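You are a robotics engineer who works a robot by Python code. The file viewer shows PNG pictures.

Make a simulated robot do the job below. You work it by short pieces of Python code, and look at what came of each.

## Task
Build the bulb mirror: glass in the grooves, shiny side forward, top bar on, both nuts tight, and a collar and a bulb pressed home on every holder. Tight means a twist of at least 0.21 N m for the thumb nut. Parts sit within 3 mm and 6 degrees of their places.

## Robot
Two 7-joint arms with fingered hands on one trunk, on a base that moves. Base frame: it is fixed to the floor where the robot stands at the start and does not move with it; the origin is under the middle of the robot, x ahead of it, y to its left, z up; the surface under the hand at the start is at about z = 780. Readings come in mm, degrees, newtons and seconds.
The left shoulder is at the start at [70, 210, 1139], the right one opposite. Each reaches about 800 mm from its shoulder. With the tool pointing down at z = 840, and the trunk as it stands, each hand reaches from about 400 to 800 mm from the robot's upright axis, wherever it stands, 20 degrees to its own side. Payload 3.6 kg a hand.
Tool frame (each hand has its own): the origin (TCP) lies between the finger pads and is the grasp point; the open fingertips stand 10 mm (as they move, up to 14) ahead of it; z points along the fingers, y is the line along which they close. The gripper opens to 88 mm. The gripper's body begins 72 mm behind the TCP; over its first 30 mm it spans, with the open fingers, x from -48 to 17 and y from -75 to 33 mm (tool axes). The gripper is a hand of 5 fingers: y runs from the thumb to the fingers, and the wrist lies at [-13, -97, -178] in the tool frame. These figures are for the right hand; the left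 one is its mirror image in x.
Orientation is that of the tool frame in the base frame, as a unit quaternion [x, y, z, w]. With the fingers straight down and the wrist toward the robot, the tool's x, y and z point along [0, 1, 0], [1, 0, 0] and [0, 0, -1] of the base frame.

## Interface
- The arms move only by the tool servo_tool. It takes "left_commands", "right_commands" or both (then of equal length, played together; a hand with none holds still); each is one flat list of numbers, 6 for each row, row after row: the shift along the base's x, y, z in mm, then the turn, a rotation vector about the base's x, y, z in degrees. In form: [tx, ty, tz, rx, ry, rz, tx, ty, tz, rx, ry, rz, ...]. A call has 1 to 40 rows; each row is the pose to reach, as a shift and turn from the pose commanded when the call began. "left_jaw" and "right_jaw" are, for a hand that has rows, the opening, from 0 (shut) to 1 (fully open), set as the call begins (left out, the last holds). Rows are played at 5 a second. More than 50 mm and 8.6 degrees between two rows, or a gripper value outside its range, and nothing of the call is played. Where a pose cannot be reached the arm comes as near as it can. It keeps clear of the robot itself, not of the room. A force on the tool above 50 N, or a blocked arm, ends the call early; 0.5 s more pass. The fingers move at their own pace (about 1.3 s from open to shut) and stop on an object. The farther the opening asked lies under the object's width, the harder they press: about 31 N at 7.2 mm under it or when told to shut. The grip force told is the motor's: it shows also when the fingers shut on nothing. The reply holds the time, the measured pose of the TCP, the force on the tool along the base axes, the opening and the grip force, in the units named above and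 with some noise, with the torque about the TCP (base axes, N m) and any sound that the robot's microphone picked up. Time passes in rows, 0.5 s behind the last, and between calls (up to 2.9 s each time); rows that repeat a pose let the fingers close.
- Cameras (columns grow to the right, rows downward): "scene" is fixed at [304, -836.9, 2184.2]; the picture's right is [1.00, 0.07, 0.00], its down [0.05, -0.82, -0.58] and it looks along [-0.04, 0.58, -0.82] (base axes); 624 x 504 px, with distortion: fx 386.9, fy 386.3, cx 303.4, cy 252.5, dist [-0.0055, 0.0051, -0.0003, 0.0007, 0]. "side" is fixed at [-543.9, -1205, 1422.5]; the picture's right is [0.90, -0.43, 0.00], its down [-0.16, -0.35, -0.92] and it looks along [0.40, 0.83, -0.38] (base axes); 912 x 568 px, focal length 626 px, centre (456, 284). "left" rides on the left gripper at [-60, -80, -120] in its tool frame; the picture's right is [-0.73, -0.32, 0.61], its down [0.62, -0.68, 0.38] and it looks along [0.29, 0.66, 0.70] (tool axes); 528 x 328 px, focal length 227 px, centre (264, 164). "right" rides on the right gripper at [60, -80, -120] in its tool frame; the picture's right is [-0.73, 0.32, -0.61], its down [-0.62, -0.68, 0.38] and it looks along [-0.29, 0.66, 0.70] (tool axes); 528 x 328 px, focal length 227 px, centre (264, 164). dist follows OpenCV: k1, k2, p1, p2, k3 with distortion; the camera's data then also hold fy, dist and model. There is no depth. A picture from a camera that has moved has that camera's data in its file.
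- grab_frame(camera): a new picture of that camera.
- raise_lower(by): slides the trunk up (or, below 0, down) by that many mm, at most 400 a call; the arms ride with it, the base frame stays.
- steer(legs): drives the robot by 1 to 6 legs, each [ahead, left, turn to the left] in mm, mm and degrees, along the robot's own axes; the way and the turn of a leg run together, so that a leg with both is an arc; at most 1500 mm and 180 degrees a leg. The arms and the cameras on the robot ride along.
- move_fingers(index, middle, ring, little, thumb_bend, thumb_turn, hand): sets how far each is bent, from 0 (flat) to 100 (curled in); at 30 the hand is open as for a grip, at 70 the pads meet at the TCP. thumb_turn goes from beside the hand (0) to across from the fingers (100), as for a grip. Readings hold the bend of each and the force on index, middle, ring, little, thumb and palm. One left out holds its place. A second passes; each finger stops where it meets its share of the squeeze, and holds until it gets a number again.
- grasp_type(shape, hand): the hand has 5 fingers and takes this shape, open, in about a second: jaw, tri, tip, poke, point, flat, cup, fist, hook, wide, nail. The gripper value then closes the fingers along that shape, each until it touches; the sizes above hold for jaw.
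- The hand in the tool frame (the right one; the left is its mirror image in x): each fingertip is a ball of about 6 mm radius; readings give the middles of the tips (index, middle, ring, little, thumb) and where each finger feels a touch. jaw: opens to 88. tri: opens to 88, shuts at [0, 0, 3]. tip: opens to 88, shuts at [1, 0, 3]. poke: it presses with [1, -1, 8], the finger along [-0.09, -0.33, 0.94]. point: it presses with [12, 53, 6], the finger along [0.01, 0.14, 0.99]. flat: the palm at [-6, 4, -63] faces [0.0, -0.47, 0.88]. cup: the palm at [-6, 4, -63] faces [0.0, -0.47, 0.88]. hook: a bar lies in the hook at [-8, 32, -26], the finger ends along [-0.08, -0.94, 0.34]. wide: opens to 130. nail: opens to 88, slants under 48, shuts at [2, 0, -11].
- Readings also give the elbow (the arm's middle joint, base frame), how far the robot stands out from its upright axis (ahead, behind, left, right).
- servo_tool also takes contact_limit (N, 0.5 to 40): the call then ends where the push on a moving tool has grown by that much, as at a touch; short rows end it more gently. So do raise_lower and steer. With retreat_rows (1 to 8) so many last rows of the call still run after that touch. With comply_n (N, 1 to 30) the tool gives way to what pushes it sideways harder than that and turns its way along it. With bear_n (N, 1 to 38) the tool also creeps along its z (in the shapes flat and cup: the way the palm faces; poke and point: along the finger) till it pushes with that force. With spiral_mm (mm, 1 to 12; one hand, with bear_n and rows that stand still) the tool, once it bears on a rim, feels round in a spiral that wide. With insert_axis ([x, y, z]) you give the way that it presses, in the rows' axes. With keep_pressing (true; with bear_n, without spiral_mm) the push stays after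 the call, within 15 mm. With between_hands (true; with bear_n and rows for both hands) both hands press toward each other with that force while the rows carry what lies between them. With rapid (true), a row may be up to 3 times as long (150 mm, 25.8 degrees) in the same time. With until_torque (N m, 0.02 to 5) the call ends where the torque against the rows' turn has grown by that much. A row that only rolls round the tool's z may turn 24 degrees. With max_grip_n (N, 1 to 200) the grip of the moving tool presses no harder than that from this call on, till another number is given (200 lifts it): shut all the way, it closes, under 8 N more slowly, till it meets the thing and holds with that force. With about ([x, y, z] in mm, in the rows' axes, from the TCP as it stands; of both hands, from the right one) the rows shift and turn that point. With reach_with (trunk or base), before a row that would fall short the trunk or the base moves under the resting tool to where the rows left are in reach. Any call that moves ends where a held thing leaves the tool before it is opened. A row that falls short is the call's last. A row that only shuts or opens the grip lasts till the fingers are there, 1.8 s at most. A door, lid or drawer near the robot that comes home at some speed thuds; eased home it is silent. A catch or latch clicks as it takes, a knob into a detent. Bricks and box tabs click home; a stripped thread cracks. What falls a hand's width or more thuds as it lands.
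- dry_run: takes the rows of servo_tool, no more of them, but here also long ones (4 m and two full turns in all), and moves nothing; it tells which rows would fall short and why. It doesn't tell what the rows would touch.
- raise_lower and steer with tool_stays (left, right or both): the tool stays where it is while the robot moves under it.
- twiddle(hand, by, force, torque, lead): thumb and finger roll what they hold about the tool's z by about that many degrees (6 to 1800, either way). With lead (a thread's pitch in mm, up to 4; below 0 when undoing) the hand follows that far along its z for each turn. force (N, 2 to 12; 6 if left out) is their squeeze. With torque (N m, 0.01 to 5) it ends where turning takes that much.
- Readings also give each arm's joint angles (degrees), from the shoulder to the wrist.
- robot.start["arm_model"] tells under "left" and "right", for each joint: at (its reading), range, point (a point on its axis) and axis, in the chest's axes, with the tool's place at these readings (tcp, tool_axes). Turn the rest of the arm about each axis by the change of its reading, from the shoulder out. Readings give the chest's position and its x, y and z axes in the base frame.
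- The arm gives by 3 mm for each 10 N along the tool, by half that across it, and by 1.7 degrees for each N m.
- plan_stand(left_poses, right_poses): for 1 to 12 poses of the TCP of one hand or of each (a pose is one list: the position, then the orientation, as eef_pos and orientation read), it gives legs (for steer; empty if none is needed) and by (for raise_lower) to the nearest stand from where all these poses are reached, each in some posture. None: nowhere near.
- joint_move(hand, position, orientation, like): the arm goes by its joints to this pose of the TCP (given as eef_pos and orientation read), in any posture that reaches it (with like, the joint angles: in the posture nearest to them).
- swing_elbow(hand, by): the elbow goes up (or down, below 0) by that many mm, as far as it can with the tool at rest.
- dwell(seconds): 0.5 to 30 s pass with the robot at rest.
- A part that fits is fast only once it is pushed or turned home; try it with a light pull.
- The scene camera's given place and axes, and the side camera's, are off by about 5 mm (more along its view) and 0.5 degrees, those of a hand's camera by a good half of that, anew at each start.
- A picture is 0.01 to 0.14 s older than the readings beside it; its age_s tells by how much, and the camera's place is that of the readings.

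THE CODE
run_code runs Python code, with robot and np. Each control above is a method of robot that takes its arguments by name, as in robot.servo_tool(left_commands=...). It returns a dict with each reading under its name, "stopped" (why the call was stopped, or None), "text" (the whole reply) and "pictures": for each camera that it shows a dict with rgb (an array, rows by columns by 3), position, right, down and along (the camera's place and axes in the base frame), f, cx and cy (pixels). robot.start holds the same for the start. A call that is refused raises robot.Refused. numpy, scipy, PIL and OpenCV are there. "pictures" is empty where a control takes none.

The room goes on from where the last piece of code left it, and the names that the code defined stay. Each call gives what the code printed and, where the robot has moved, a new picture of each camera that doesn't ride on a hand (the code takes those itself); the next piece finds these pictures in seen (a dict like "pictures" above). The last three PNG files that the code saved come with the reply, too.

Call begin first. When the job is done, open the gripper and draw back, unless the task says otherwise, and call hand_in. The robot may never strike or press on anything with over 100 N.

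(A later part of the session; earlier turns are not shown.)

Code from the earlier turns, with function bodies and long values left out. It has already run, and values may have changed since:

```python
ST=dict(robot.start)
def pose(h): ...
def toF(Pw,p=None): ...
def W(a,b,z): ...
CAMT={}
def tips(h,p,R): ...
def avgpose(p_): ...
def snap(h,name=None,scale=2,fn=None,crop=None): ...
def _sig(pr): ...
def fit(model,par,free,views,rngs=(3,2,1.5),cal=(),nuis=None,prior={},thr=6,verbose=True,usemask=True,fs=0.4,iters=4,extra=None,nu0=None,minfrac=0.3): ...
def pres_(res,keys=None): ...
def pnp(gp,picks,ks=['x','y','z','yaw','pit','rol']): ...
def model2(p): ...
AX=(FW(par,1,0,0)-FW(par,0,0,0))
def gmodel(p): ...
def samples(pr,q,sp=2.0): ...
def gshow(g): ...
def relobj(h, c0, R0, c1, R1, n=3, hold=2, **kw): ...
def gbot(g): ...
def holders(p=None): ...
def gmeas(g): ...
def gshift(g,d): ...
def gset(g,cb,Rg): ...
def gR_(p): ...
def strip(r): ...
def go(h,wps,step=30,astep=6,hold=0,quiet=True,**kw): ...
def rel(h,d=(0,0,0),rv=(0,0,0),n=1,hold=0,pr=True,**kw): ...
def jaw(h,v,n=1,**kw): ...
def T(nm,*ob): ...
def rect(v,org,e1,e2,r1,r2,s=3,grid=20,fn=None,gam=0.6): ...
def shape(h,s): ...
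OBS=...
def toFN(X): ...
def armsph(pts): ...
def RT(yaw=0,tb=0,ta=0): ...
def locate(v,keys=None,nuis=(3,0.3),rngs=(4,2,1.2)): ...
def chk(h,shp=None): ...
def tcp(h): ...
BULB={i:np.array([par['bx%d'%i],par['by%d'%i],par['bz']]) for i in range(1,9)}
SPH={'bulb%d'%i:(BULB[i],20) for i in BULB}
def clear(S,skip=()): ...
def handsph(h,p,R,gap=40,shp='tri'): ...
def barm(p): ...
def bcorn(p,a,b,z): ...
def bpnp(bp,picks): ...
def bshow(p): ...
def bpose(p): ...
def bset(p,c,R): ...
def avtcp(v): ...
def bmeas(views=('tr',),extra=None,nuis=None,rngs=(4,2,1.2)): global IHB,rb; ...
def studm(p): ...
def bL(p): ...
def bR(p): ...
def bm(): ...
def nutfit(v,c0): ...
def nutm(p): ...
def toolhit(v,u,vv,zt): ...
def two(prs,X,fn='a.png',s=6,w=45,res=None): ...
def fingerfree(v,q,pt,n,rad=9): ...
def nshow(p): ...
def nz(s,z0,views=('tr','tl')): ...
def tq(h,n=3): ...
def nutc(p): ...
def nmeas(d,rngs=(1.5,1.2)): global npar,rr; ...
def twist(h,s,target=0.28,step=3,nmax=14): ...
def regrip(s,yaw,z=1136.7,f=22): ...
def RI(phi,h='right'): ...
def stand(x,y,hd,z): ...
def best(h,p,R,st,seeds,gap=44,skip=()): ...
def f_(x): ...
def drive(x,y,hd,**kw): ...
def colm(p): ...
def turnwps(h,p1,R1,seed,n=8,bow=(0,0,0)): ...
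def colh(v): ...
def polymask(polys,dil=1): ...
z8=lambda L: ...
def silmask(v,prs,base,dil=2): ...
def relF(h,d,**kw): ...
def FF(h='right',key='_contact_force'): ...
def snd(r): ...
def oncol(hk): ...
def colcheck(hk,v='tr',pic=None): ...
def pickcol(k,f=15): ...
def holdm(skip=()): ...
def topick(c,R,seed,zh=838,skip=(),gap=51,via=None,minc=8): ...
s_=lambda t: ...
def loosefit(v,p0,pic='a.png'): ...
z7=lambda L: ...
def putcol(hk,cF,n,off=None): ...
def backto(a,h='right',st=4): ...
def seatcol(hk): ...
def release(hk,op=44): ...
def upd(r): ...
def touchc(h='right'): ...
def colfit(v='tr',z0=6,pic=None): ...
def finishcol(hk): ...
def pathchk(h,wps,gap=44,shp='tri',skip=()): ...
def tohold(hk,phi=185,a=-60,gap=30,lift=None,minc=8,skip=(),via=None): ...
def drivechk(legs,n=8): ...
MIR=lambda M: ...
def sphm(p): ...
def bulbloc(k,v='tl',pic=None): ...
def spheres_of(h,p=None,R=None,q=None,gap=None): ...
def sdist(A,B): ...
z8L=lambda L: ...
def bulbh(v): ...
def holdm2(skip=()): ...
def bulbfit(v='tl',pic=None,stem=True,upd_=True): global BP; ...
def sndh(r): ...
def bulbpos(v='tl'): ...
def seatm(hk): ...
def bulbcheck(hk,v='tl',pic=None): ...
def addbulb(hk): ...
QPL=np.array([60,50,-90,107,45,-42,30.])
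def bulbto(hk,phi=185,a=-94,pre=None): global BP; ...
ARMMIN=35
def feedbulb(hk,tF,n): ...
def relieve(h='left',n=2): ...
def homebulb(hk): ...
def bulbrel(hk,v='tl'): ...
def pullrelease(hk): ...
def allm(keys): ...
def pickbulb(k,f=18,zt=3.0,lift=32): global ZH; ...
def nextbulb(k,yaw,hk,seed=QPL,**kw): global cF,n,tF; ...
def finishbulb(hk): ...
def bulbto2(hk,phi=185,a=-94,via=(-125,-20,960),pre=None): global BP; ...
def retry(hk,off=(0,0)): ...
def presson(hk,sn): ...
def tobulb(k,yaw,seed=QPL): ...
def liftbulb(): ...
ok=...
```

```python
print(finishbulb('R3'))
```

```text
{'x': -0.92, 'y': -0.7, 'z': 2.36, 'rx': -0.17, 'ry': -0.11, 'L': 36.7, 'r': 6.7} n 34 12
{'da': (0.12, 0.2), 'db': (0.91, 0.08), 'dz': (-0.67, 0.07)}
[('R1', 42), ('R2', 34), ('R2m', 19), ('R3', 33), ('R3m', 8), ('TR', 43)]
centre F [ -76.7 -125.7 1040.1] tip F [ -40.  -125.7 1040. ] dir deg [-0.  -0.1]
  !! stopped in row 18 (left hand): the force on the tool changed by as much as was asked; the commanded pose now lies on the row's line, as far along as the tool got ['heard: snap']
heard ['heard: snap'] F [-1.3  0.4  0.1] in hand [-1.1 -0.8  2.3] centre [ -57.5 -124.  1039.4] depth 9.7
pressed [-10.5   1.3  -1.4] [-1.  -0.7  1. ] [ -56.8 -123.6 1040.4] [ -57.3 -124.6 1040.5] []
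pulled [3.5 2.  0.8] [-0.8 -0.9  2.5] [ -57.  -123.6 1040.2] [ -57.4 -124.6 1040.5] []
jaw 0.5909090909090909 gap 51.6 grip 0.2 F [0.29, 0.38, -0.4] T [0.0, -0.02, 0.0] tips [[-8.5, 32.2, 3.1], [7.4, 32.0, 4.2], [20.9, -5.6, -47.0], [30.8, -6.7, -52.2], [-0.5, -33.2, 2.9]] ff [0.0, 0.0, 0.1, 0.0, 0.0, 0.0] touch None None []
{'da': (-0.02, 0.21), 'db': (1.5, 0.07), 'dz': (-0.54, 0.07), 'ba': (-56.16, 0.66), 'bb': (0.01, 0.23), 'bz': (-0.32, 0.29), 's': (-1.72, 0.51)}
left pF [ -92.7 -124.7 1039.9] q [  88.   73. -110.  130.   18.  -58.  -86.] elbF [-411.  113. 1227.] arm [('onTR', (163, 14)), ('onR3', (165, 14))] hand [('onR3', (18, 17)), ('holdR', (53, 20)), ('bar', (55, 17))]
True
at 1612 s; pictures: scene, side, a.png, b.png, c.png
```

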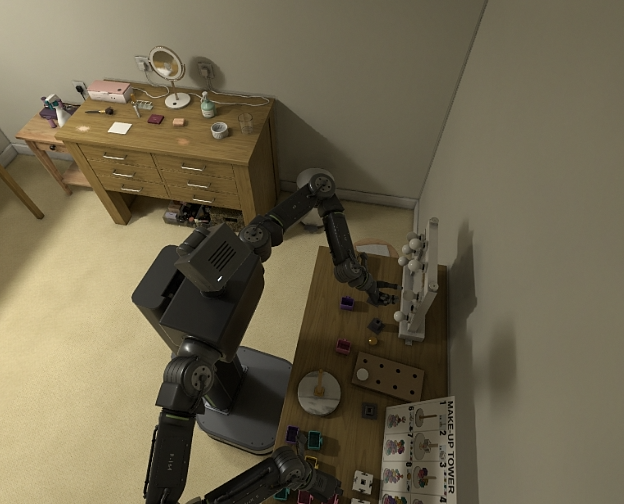

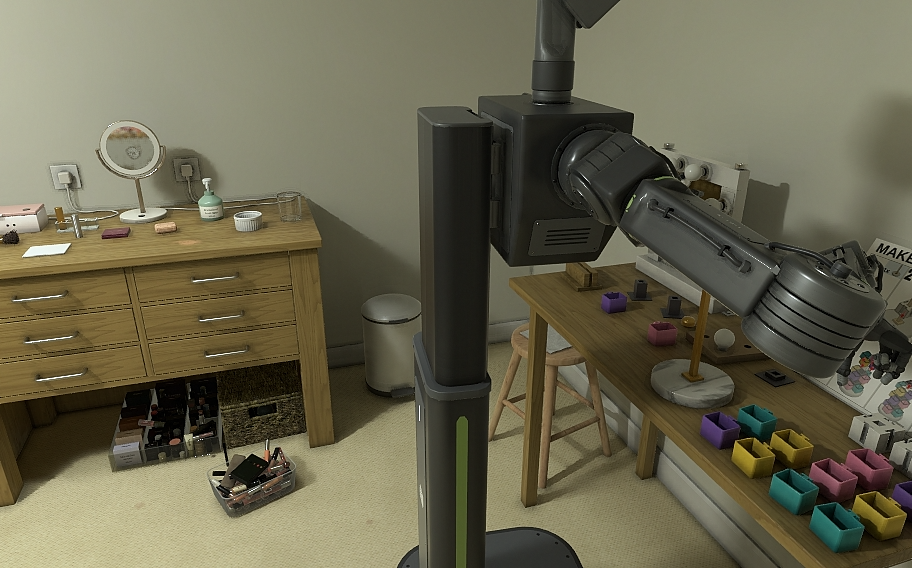

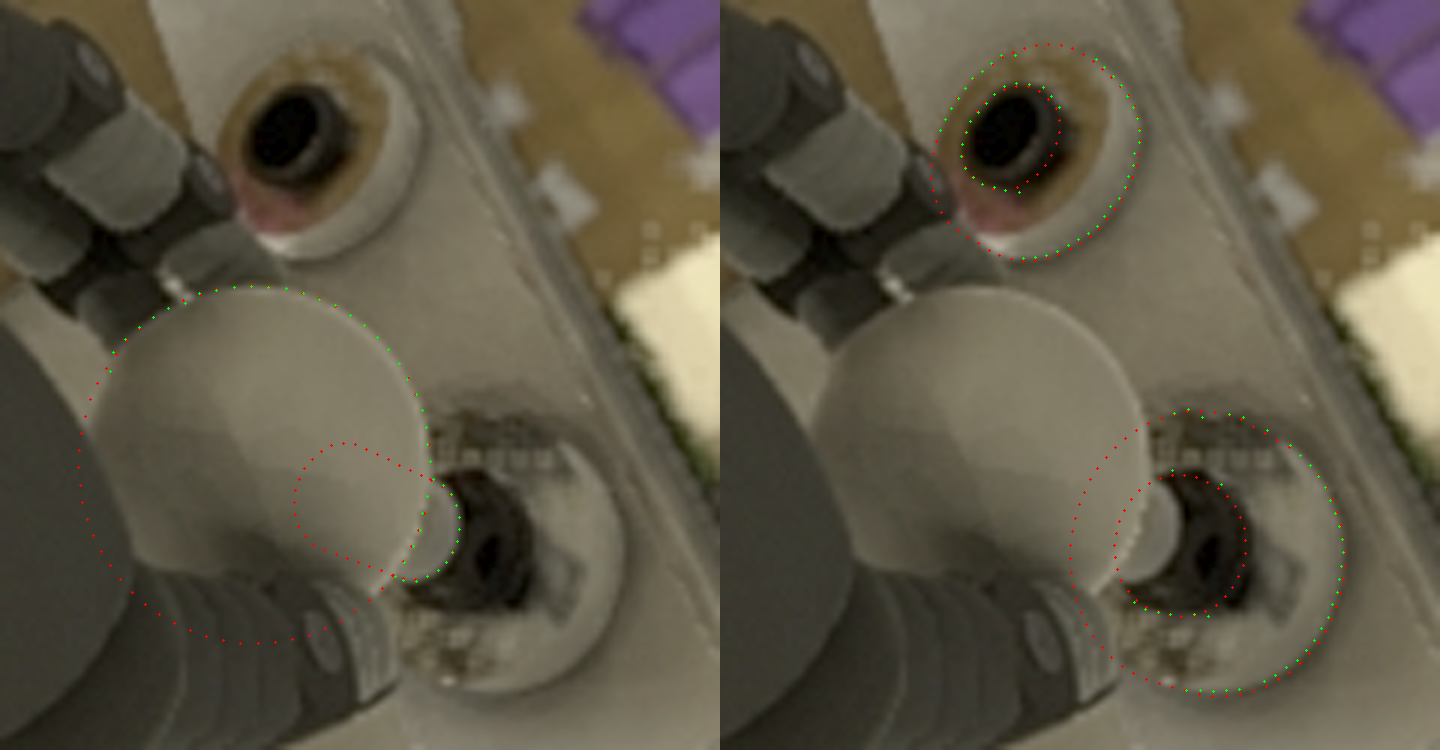

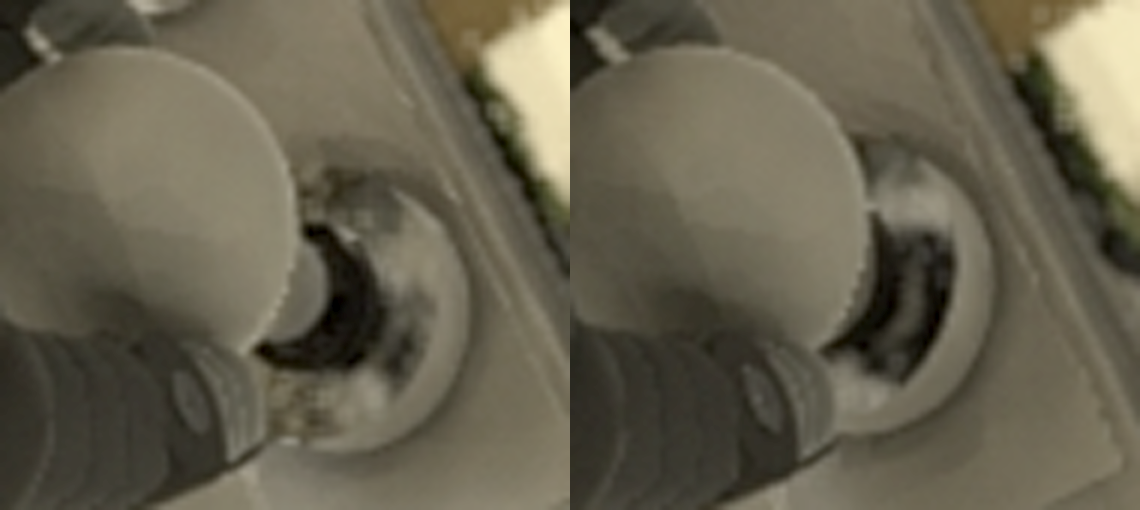

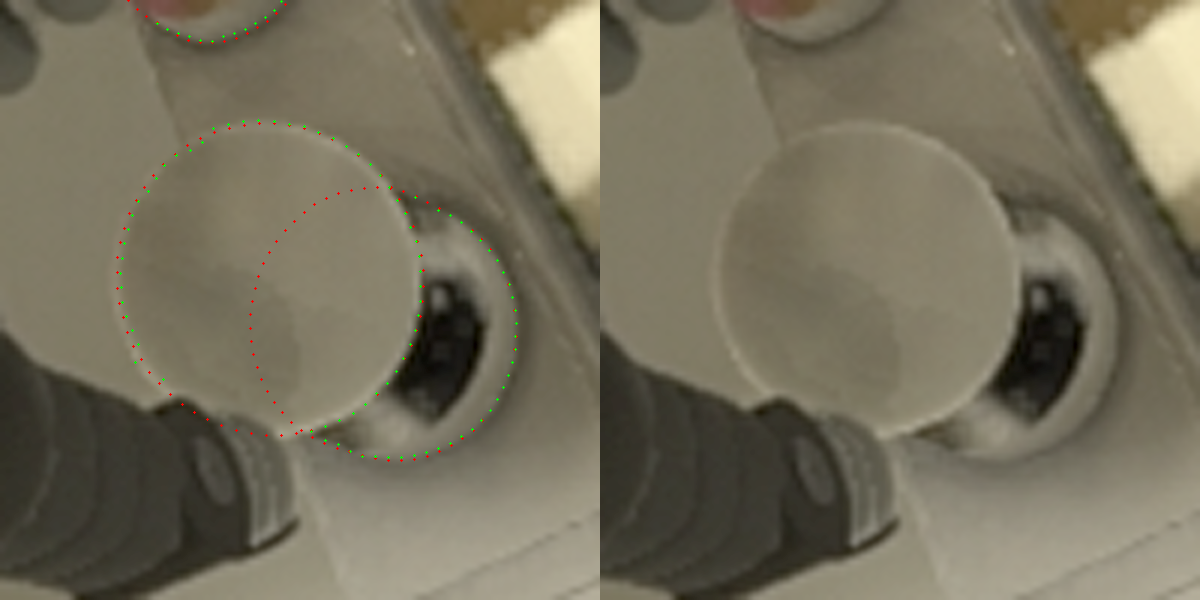

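```python
ok=tobulb(5,-50) and pickbulb(5) and liftbulb();print(ok)
if ok: ok=bulbto2('R2',via=(-135,-70,962));print(ok)
if ok: snap('left','tl');tF,n,cF=bulbfit(pic='a.png',stem=False)
```

```text
path hand (32, 'onR3', 17, [-115.0, -112.0, 1025.0]) arm (175, 'onTR', 14) margin 10 q end [  75.   81. -112.  126.   -1.  -46.  -78.]
q1 [ 72.  64. -91. 116.  65. -42.  16.] 0.0
path hand (71, 'onR1', 23, [-135.0, -77.0, 964.0]) arm (106, 'onR3', 14) margin 11 q end [ 70.  64. -89. 116.  65. -43.  15.]
left pF [-158.7 -230.4  944.1] q [ 75.  64. -94. 117.  66. -41.  17.] elbF [-374.   86. 1193.] arm [('onR3', (106, 14)), ('onTR', (117, 14))] hand [('onR3', (77, 10)), ('holdR', (110, 13)), ('postR', (111, 13))]
at grip [('tray', (22, 20)), ('tbase', (33, 17)), ('table', (37, 20))]
path hand (36, 'bulb5', 17, [-160.0, -347.0, 880.0]) arm (107, 'onR3', 14) margin 28 q end [ 68.  42. -96. 107.  46. -44.  37.]
left pF [-162.8 -347.2  878.8] q [ 66.  42. -94. 107.  44. -44.  36.] elbF [-315.    1. 1138.] arm [('rod', (112, 14)), ('onR3', (127, 12))] hand [('bulb5', (34, 23)), ('rod', (70, 4)), ('tbase', (72, 17))]
bulb 5 [-161.3 -347.8  824.6] moved [-1.1 -0.7  0.2] n 56 med 0.06
centre in tool [-1.8  0.   3.2]
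jaw 0.0 gap 31.3 grip 16.6 F [-0.04, -0.09, 0.0] T [-0.02, 0.0, 0.0] tips [[-7.3, 20.7, 2.7], [7.9, 20.4, 2.7], [20.3, -4.9, -54.0], [31.0, -4.6, -59.2], [-0.2, -25.3, 1.9]] ff [7.6, 7.7, 0.1, 0.0, 15.7, 0.0] touch [[-5.3, 18.2, 2.5], [7.1, 18.3, 2.6], None, None, [0.1, -20.9, 2.9]] None []
F [0.2, -0.2, 0.0] gap 30.1 [8.7, 8.6, 0.1, 0.0, 17.4, 0.0] [[-7.0, 17.0, 3.7], [6.7, 17.8, 3.1], None, None, [-0.5, -21.5, 3.7]]
path hand (70, 'rod', 4, [-159.0, -347.0, 890.0]) arm (111, 'rod', 14) margin 26 q end [ 73.  61. -93. 118.  59. -43.  23.]
True
q1 [  67.   82. -106.  128.   -2.  -48.  -78.] 0.0
path hand (78, 'onR1', 23, [-145.0, -92.0, 959.0]) arm (124, 'onR3', 14) margin 11 q end [  73.   81. -112.  128.   -3.  -48.  -77.]
left pF [-135.   -69.   964.2] q [  75.   81. -115.  128.   -3.  -48.  -76.] elbF [-458.  133. 1213.] arm [('purple', (191, 14)), ('onTR', (192, 14))] hand [('onR1', (82, 23)), ('onR3', (82, 17)), ('sp2', (93, 18))]
path hand (37, 'onR1', 19, [-94.0, -124.0, 960.0]) arm (144, 'onR3', 14) margin 17 q end [  73.   68. -109.  121.    3.  -55.  -77.]
left pF [ -93.  -124.9  959. ] q [  77.   67. -114.  122.    2.  -55.  -74.] elbF [-392.   98. 1201.] arm [('onR3', (146, 14)), ('onTR', (166, 14))] hand [('onR1', (37, 19)), ('onR3', (42, 17)), ('holdR', (53, 20))]
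True
{'x': 0.37, 'y': -1.33, 'z': 3.31, 'rx': 0.0, 'ry': -0.8, 'L': 36.7, 'r': 6.7} n 32 0
{'da': (1.39, 0.34), 'db': (0.55, 0.16), 'dz': (-0.78, 0.16)}
[('R1', 36), ('R2', 47), ('R2m', 15), ('R3', 14)]
centre F [ -91.1 -126.5  960.9] tip F [ -54.4 -126.   960.8] dir deg [ 0.7 -0.2]
at 1641 s; pictures: scene, side, b.png, a.png
```

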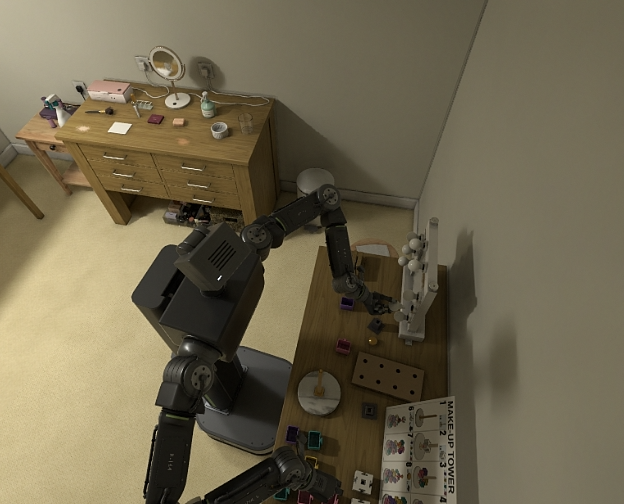

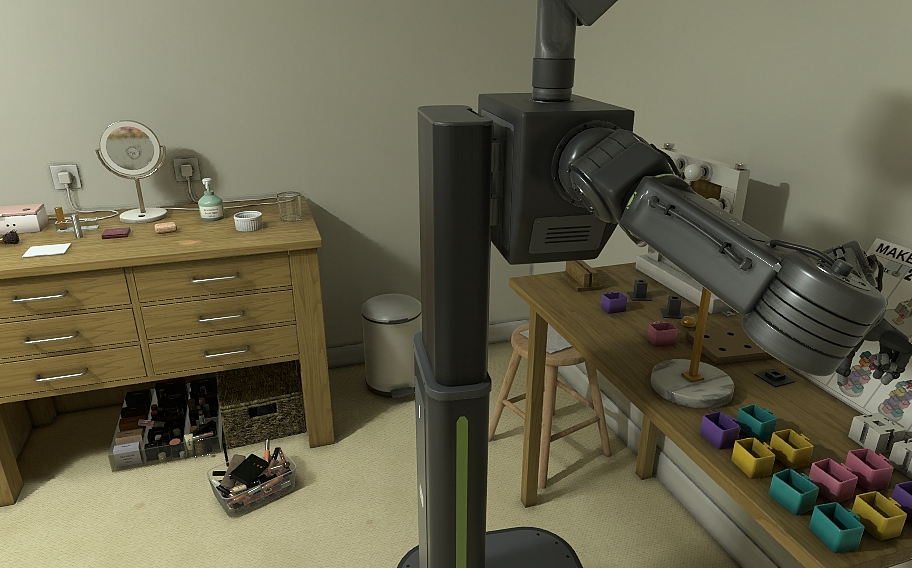

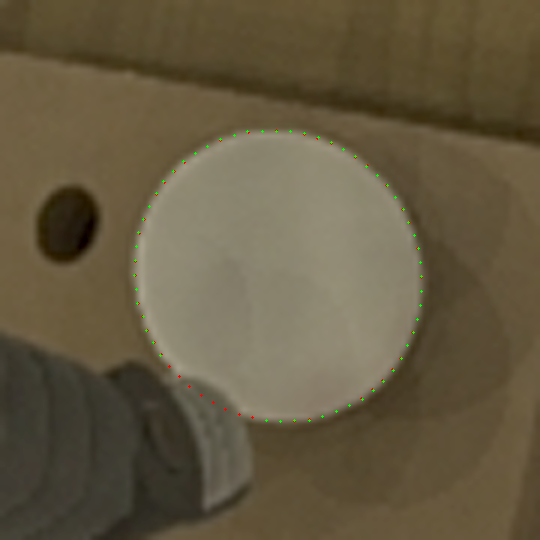

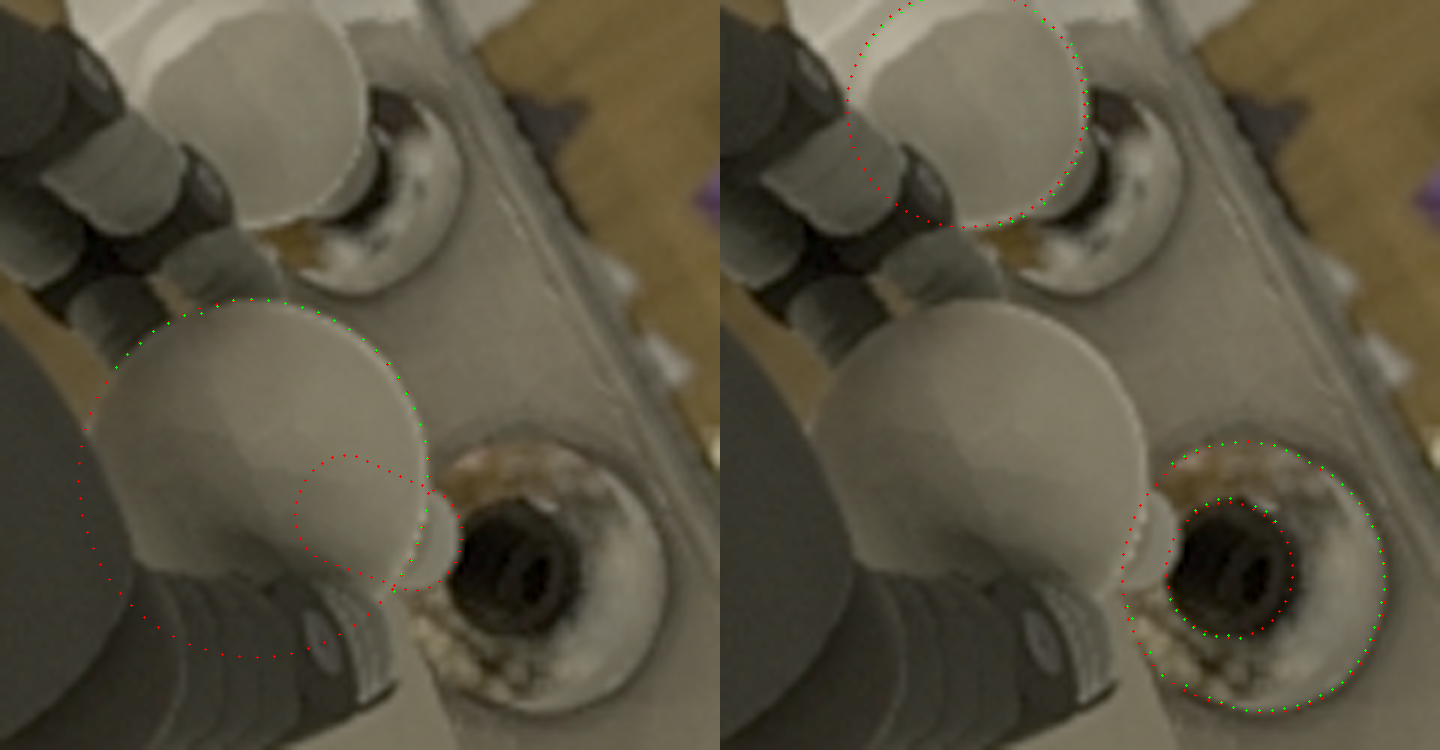

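```python
print(finishbulb('R2'))
```

```text
{'x': 0.4, 'y': -1.48, 'z': 3.37, 'rx': -0.22, 'ry': -0.41, 'L': 36.7, 'r': 6.7} n 32 12
{'da': (0.87, 0.3), 'db': (1.89, 0.17), 'dz': (-1.36, 0.16)}
[('R1', 36), ('R2', 38), ('R2m', 11), ('R3', 13)]
centre F [ -76.8 -125.5  960.7] tip F [ -40.1 -125.3  960.3] dir deg [ 0.3 -0.5]
  !! stopped in row 7 (left hand): the force on the tool changed by as much as was asked; the commanded pose now lies on the row's line, as far along as the tool got []
heard [] F [-0.9  1.   0.7] in hand [ 0.4 -1.5  3.9] centre [ -67.3 -125.   959.1] depth -0.1
STUCK AT MOUTH
False
at 1645 s; pictures: scene, side, a.png, b.png
```

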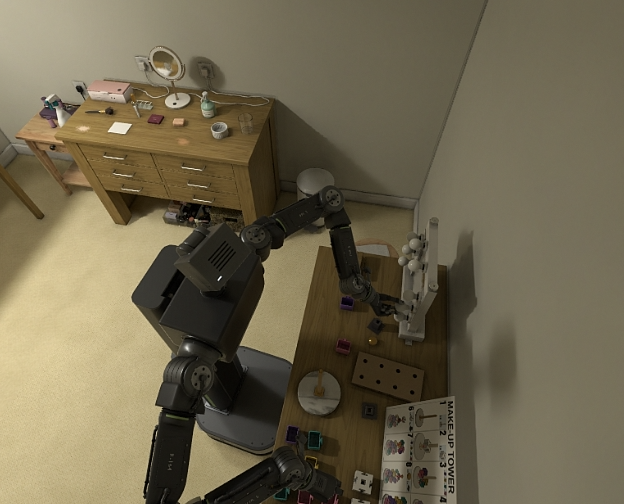

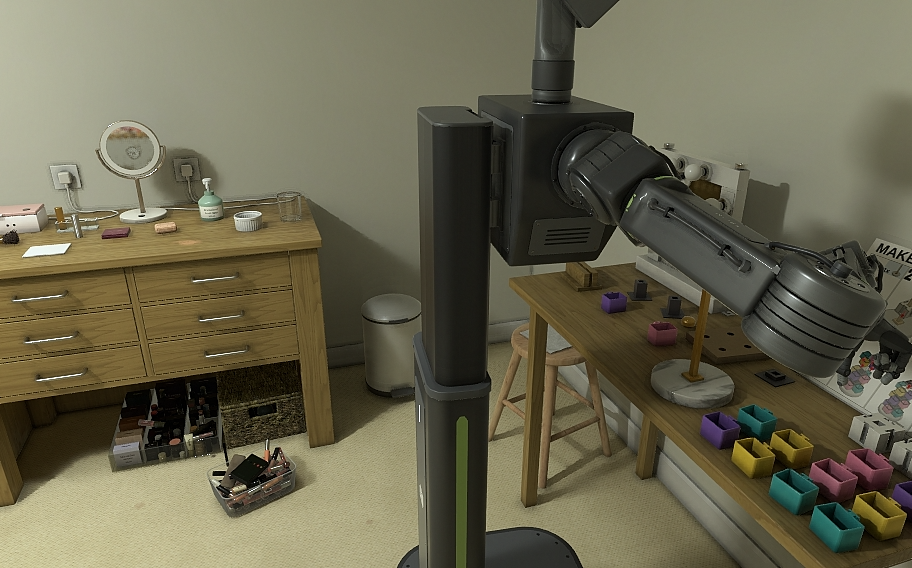

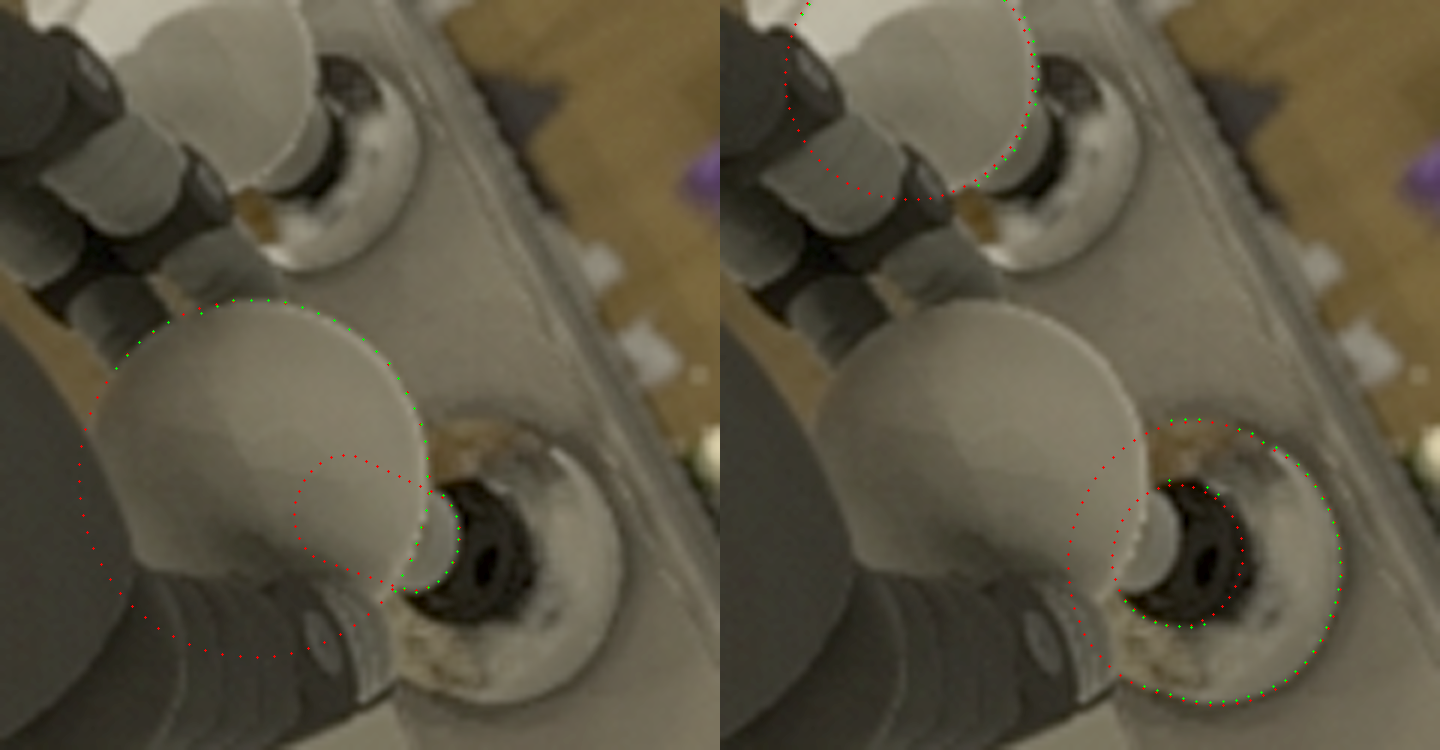

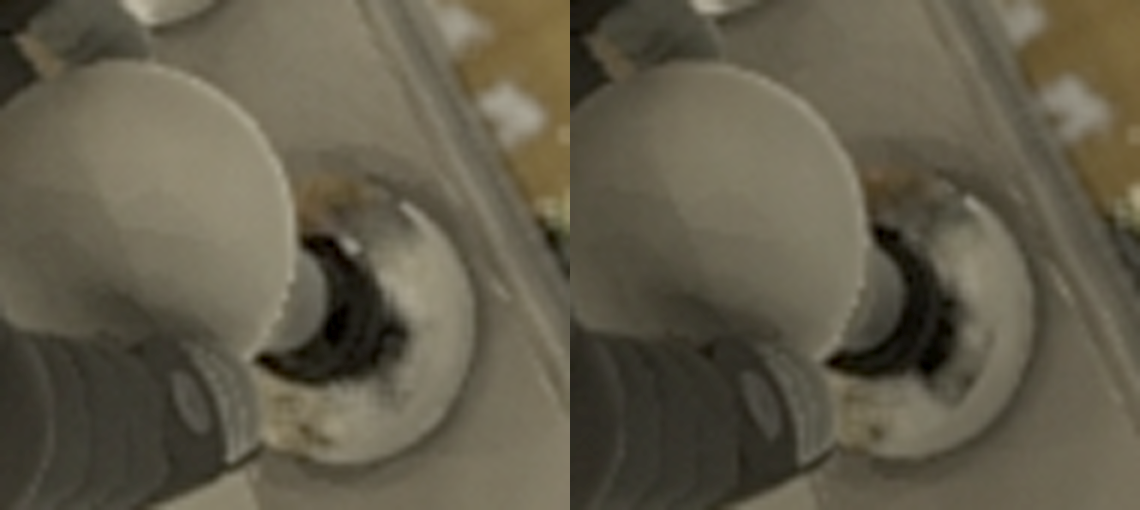

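```python
relF('left',(-2.5,0,0),hold=2); snap('left','tl'); tF,n,cF=bulbfit(pic='a.png')
print(tF,n,cF)
import inspect
```

```text
pF [ -73.1 -122.5  956.2] F [-0.7, 0.12, -0.07] T [0.0, 0.01, -0.01] gap 30.2 ff [9.5, 9.5, 0.1, 0.1, 17.2, 0.0] |  []
{'x': 0.42, 'y': -1.55, 'z': 3.34, 'rx': -0.59, 'ry': -0.21, 'L': 36.7, 'r': 6.7} n 32 11
{'da': (0.88, 0.4), 'db': (1.34, 0.18), 'dz': (-2.06, 0.24)}
[('R1', 33), ('R2', 35)]
centre F [ -70.8 -124.9  960.3] tip F [ -34.1 -124.8  959.8] dir deg [ 0.2 -0.8]
[ -34.1 -124.8  959.8] [ 1.  -0.1 -0. ] [ -70.8 -124.9  960.3]
at 1646 s; pictures: scene, side, a.png
```

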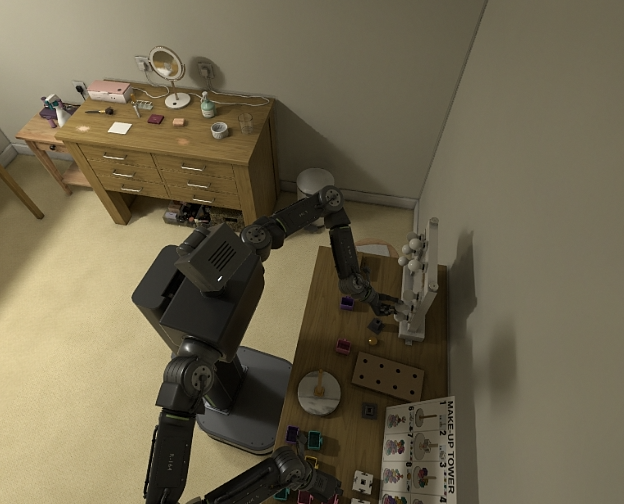

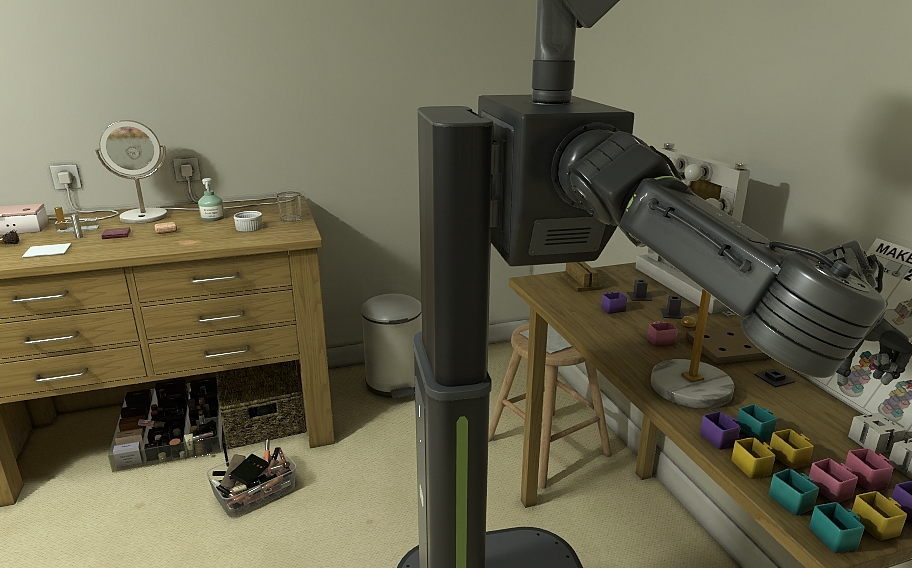

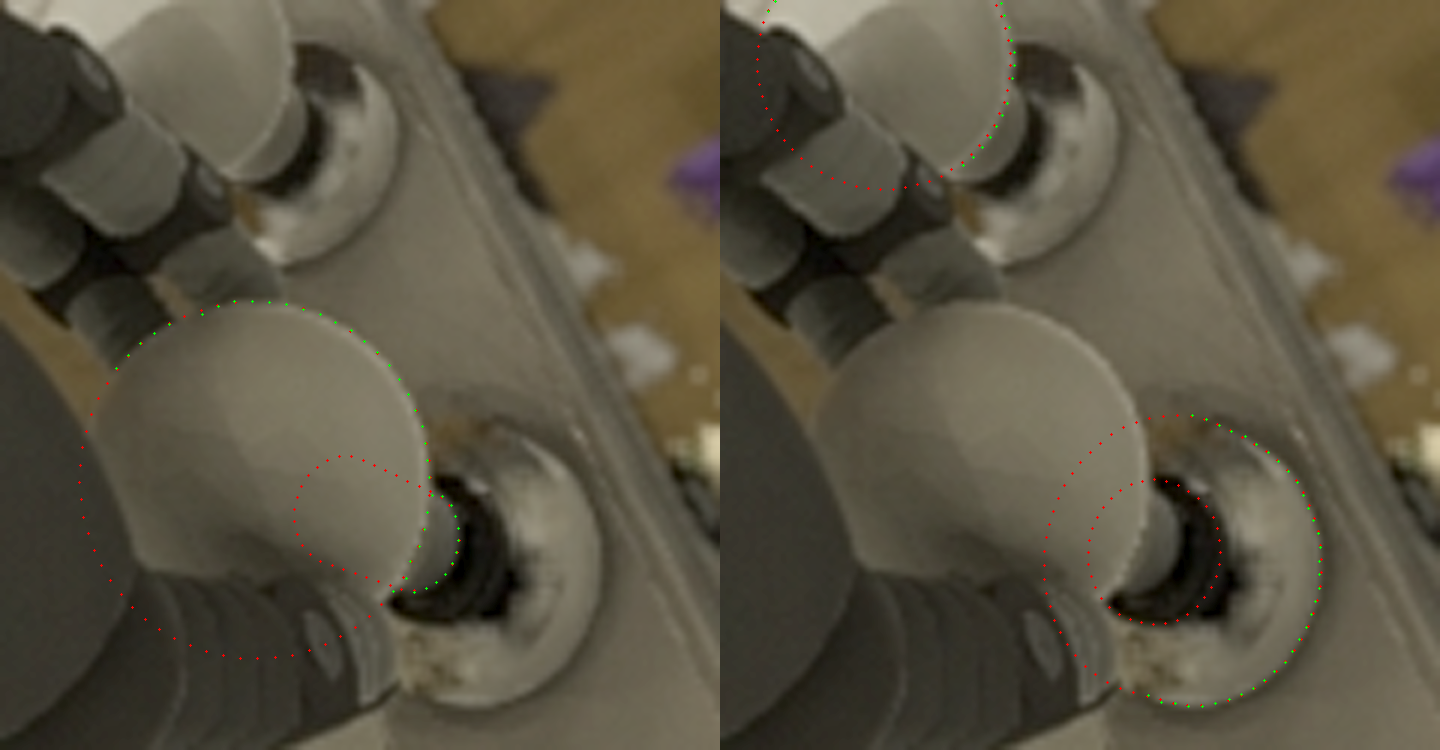

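```python
sn,dep=retry('R2',(0.5,0.0))
if sn or dep>5: print(presson('R2',sn))
```

```text
shift [0.5 0.3 0.5]
  !! stopped in row 15 (left hand): the force on the tool changed by as much as was asked; the commanded pose now lies on the row's line, as far along as the tool got ['heard: snap']
heard ['heard: snap'] F [-1.   2.8  2.1] in hand [ 1.  -1.8  3.9] centre [ -56.7 -123.2  960.2] depth 10.5
pressed [-9.3  0.1 -0.8] [ 0.3 -1.6  2.6] [ -57.9 -123.3  960.3] [ -58.7 -124.2  961.5] []
pulled [ 4.  -1.  -0.6] [ 0.  -1.6  3.7] [ -58.2 -123.9  960. ] [ -58.8 -124.5  960.5] []
jaw 0.5909090909090909 gap 54.0 grip 0.1 F [0.48, 0.41, -0.44] T [0.0, 0.03, 0.02] tips [[-8.2, 31.0, 3.8], [7.2, 31.3, 3.4], [21.5, -5.6, -46.6], [30.6, -7.2, -53.3], [-0.4, -32.3, 3.3]] ff [0.0, 0.1, 0.1, 0.0, 0.0, 0.1] touch None None []
{'da': (0.7, 0.33), 'db': (1.41, 0.17), 'dz': (-0.09, 0.16), 'ba': (-58.27, 0.71), 'bb': (0.11, 0.24), 'bz': (0.11, 0.3), 's': (-2.26, 0.59)}
left pF [ -92.3 -124.   958.3] q [  79.   67. -116.  122.    3.  -54.  -74.] elbF [-390.   99. 1201.] arm [('onR3', (143, 14)), ('onTR', (163, 14))] hand [('onR2', (18, 17)), ('onR1', (28, 19)), ('onR3', (32, 17))]
True
at 1663 s; pictures: scene, side, b.png, c.png
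```

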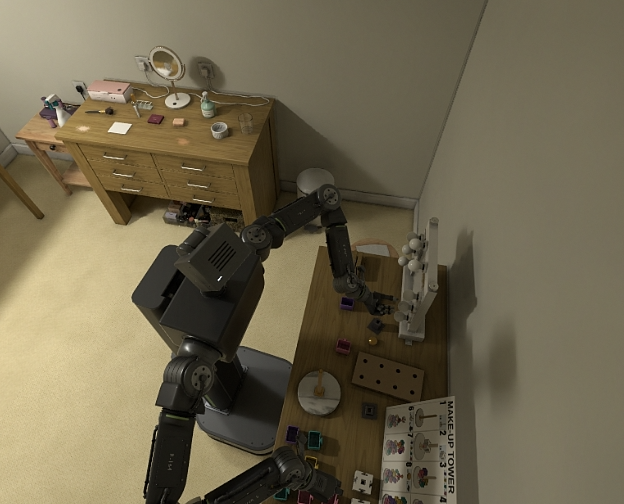

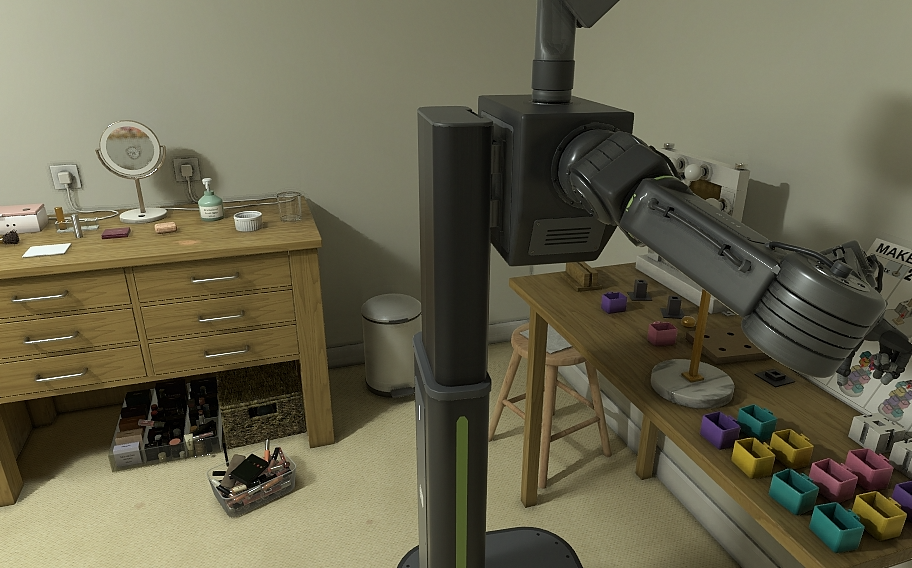

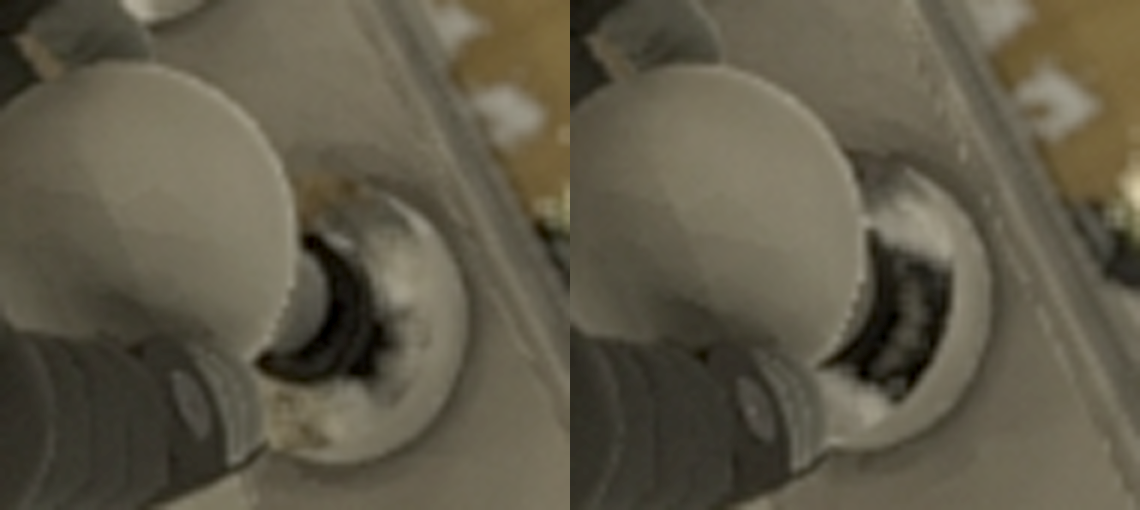

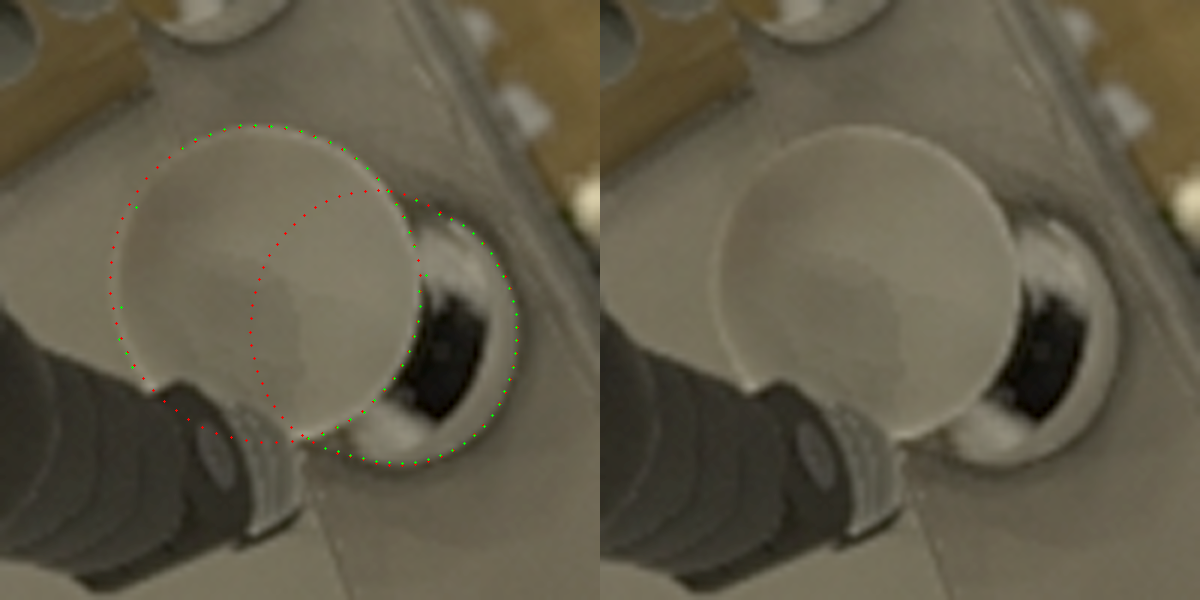

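```python
print(backto(-150,'left'))
snap('left','tl',scale=3,fn='a.png')
```

```text
True
at 1667 s; pictures: scene, side, a.png
```

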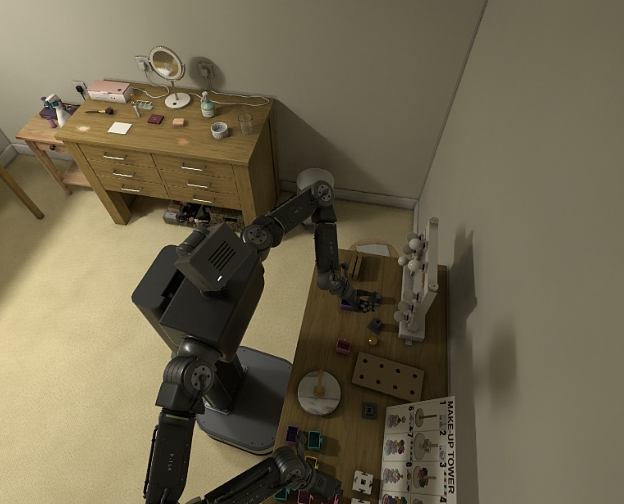

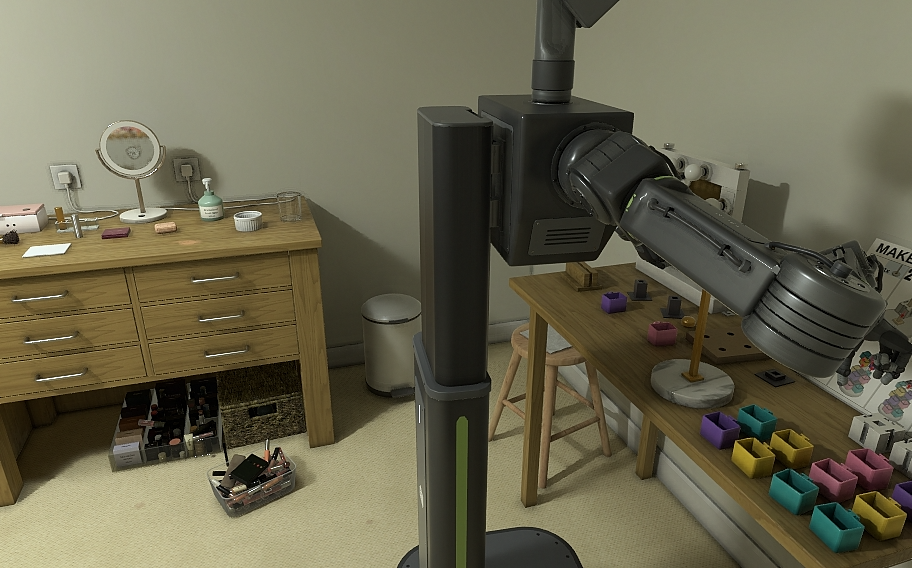

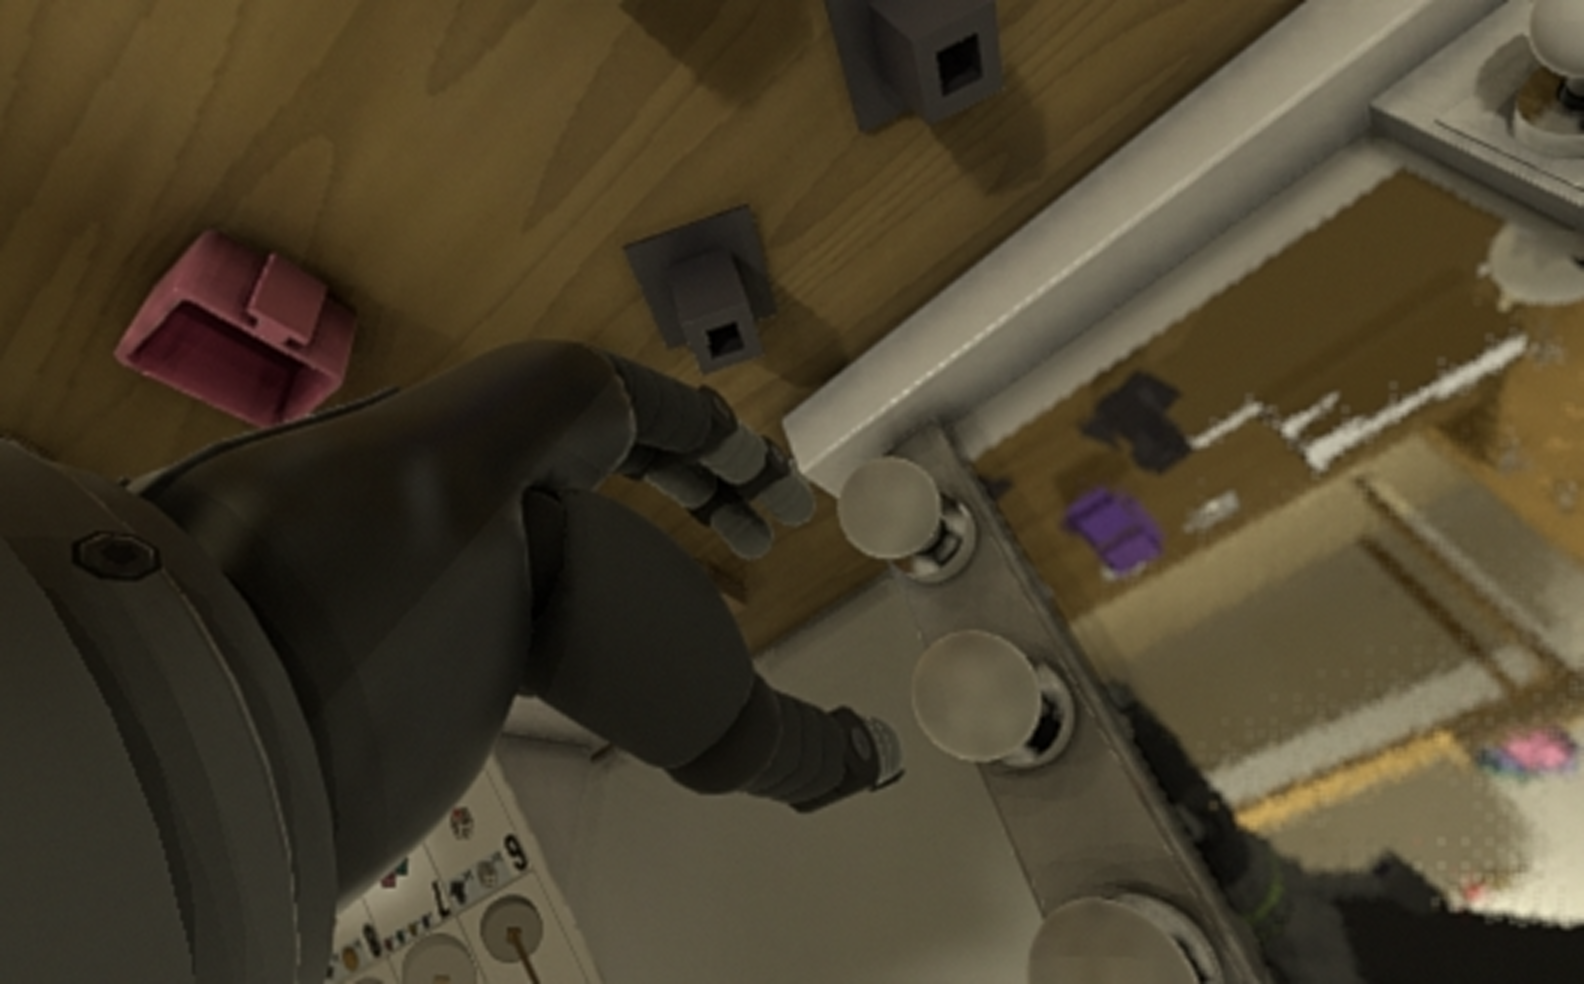

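```python
print(CAMT['right'][0],ST['robot x, y, heading'],ARMMIN)
print({k:(np.round(v,0).tolist() if not isinstance(v,tuple) else v) for k,v in list(OBS.items())})
print({k:v for k,v in SPH.items()})
chk('right');chk('left')
```

```text
[  59.7  -79.6 -120.2] [-27.1, -338.6, -14.2] 35
{'table': ([-408, -1200, 740], [143, 207, 781]), 'wall': ([150.5, -1500, 0], [300, 1500, 2500]), 'fbase': ([-45, -166, 780], [48, 166, 820]), 'postR': ([-17, -150, 820], [14, -100, 1081]), 'postL': ([-17, 100, 820], [14, 150, 1081]), 'glass': ([-3, -106, 820], [4, 106, 1081]), 'holdR': ([-31, -135, 870], [-14, -115, 1050]), 'holdL': ([-31, 115, 870], [-14, 135, 1050]), 'tray': ([-192, -400, 780], [59, -258, 796]), 'rod': ([-299, -430, 780], [-279, -410, 1030]), 'tbase': ([-370, -500, 780], [-210, -340, 805]), 'poster1': ([-65, -900, 780], [150, -430, 870]), 'poster2': ([-20, -900, 870], [150, -430, 960]), 'poster3': ([30, -900, 960], [150, -430, 1050]), 'sp1': ([-145, -151, 780], [-111, -117, 827]), 'sp2': ([-162, -35, 780], [-128, -1, 827]), 'gold': ([-151, -217, 780], [-119, -185, 806]), 'stand': ([-275, 50, 780], [-205, 180, 826]), 'purple': ([np.float64(-282.959891479223), np.float64(-96.77512000795711), 780], [np.float64(-222.95989147922302), np.float64(-36.77512000795711), 822]), 'pink': ([-268, -269, 780], [-215, -217, 821]), 'bar': ([-30, -150, 1080], [15, 150, 1127]), 'nutL': ([-14, 121, 1126], [14, 149, 1141]), 'nutR': ([-14, -149, 1126], [14, -121, 1141]), 'teal': ([-311, -616, 780], [-257, -559, 822]), 'boxes': ([-385, -900, 780], [-257, -559, 822]), 'boxes2': ([-260, -900, 780], [-180, -705, 822]), 'white': ([-152, -900, 780], [-85, -636, 840]), 'sp3': ([-148, -484, 780], [-92, -426, 812])}
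{'onL2': (array([627.8,  59.5, 960.3]), 21.0), 'onL1': (array([627.8,  59.5, 880.3]), 21.0), 'onL3': (array([ 627.8,   59.5, 1040.3]), 21.0), 'onTL': (array([ 618.5,  -19.9, 1103.7]), 21.0), 'onTR': (array([ 606.7, -109.2, 1103.7]), 21.0), 'onR1': (array([ 595. , -188.3,  880.3]), 21.0), 'onR3': (array([ 595. , -188.3, 1040.3]), 21.0), 'onR2': (array([ 595. , -188.3,  960.3]), 21.0)}
right pF [-238.3 -706.7  950.1] q [ 36.  76. -55. 127.  39. -61.  60.] elbF [-572. -873. 1176.] arm [('rod', (243, 14)), ('boxes', (257, 14))] hand [('white', (114, 20)), ('boxes2', (119, 23)), ('boxes', (120, 17))]
left pF [-148.9 -123.2  958.5] q [  75.   73. -117.  132.   -4.  -60.  -72.] elbF [-419.  114. 1198.] arm [('purple', (191, 14)), ('onR3', (202, 14))] hand [('onR2', (67, 17)), ('onR1', (72, 20)), ('onR3', (74, 17))]
at 1667 s; pictures: none, as the robot has not moved
```

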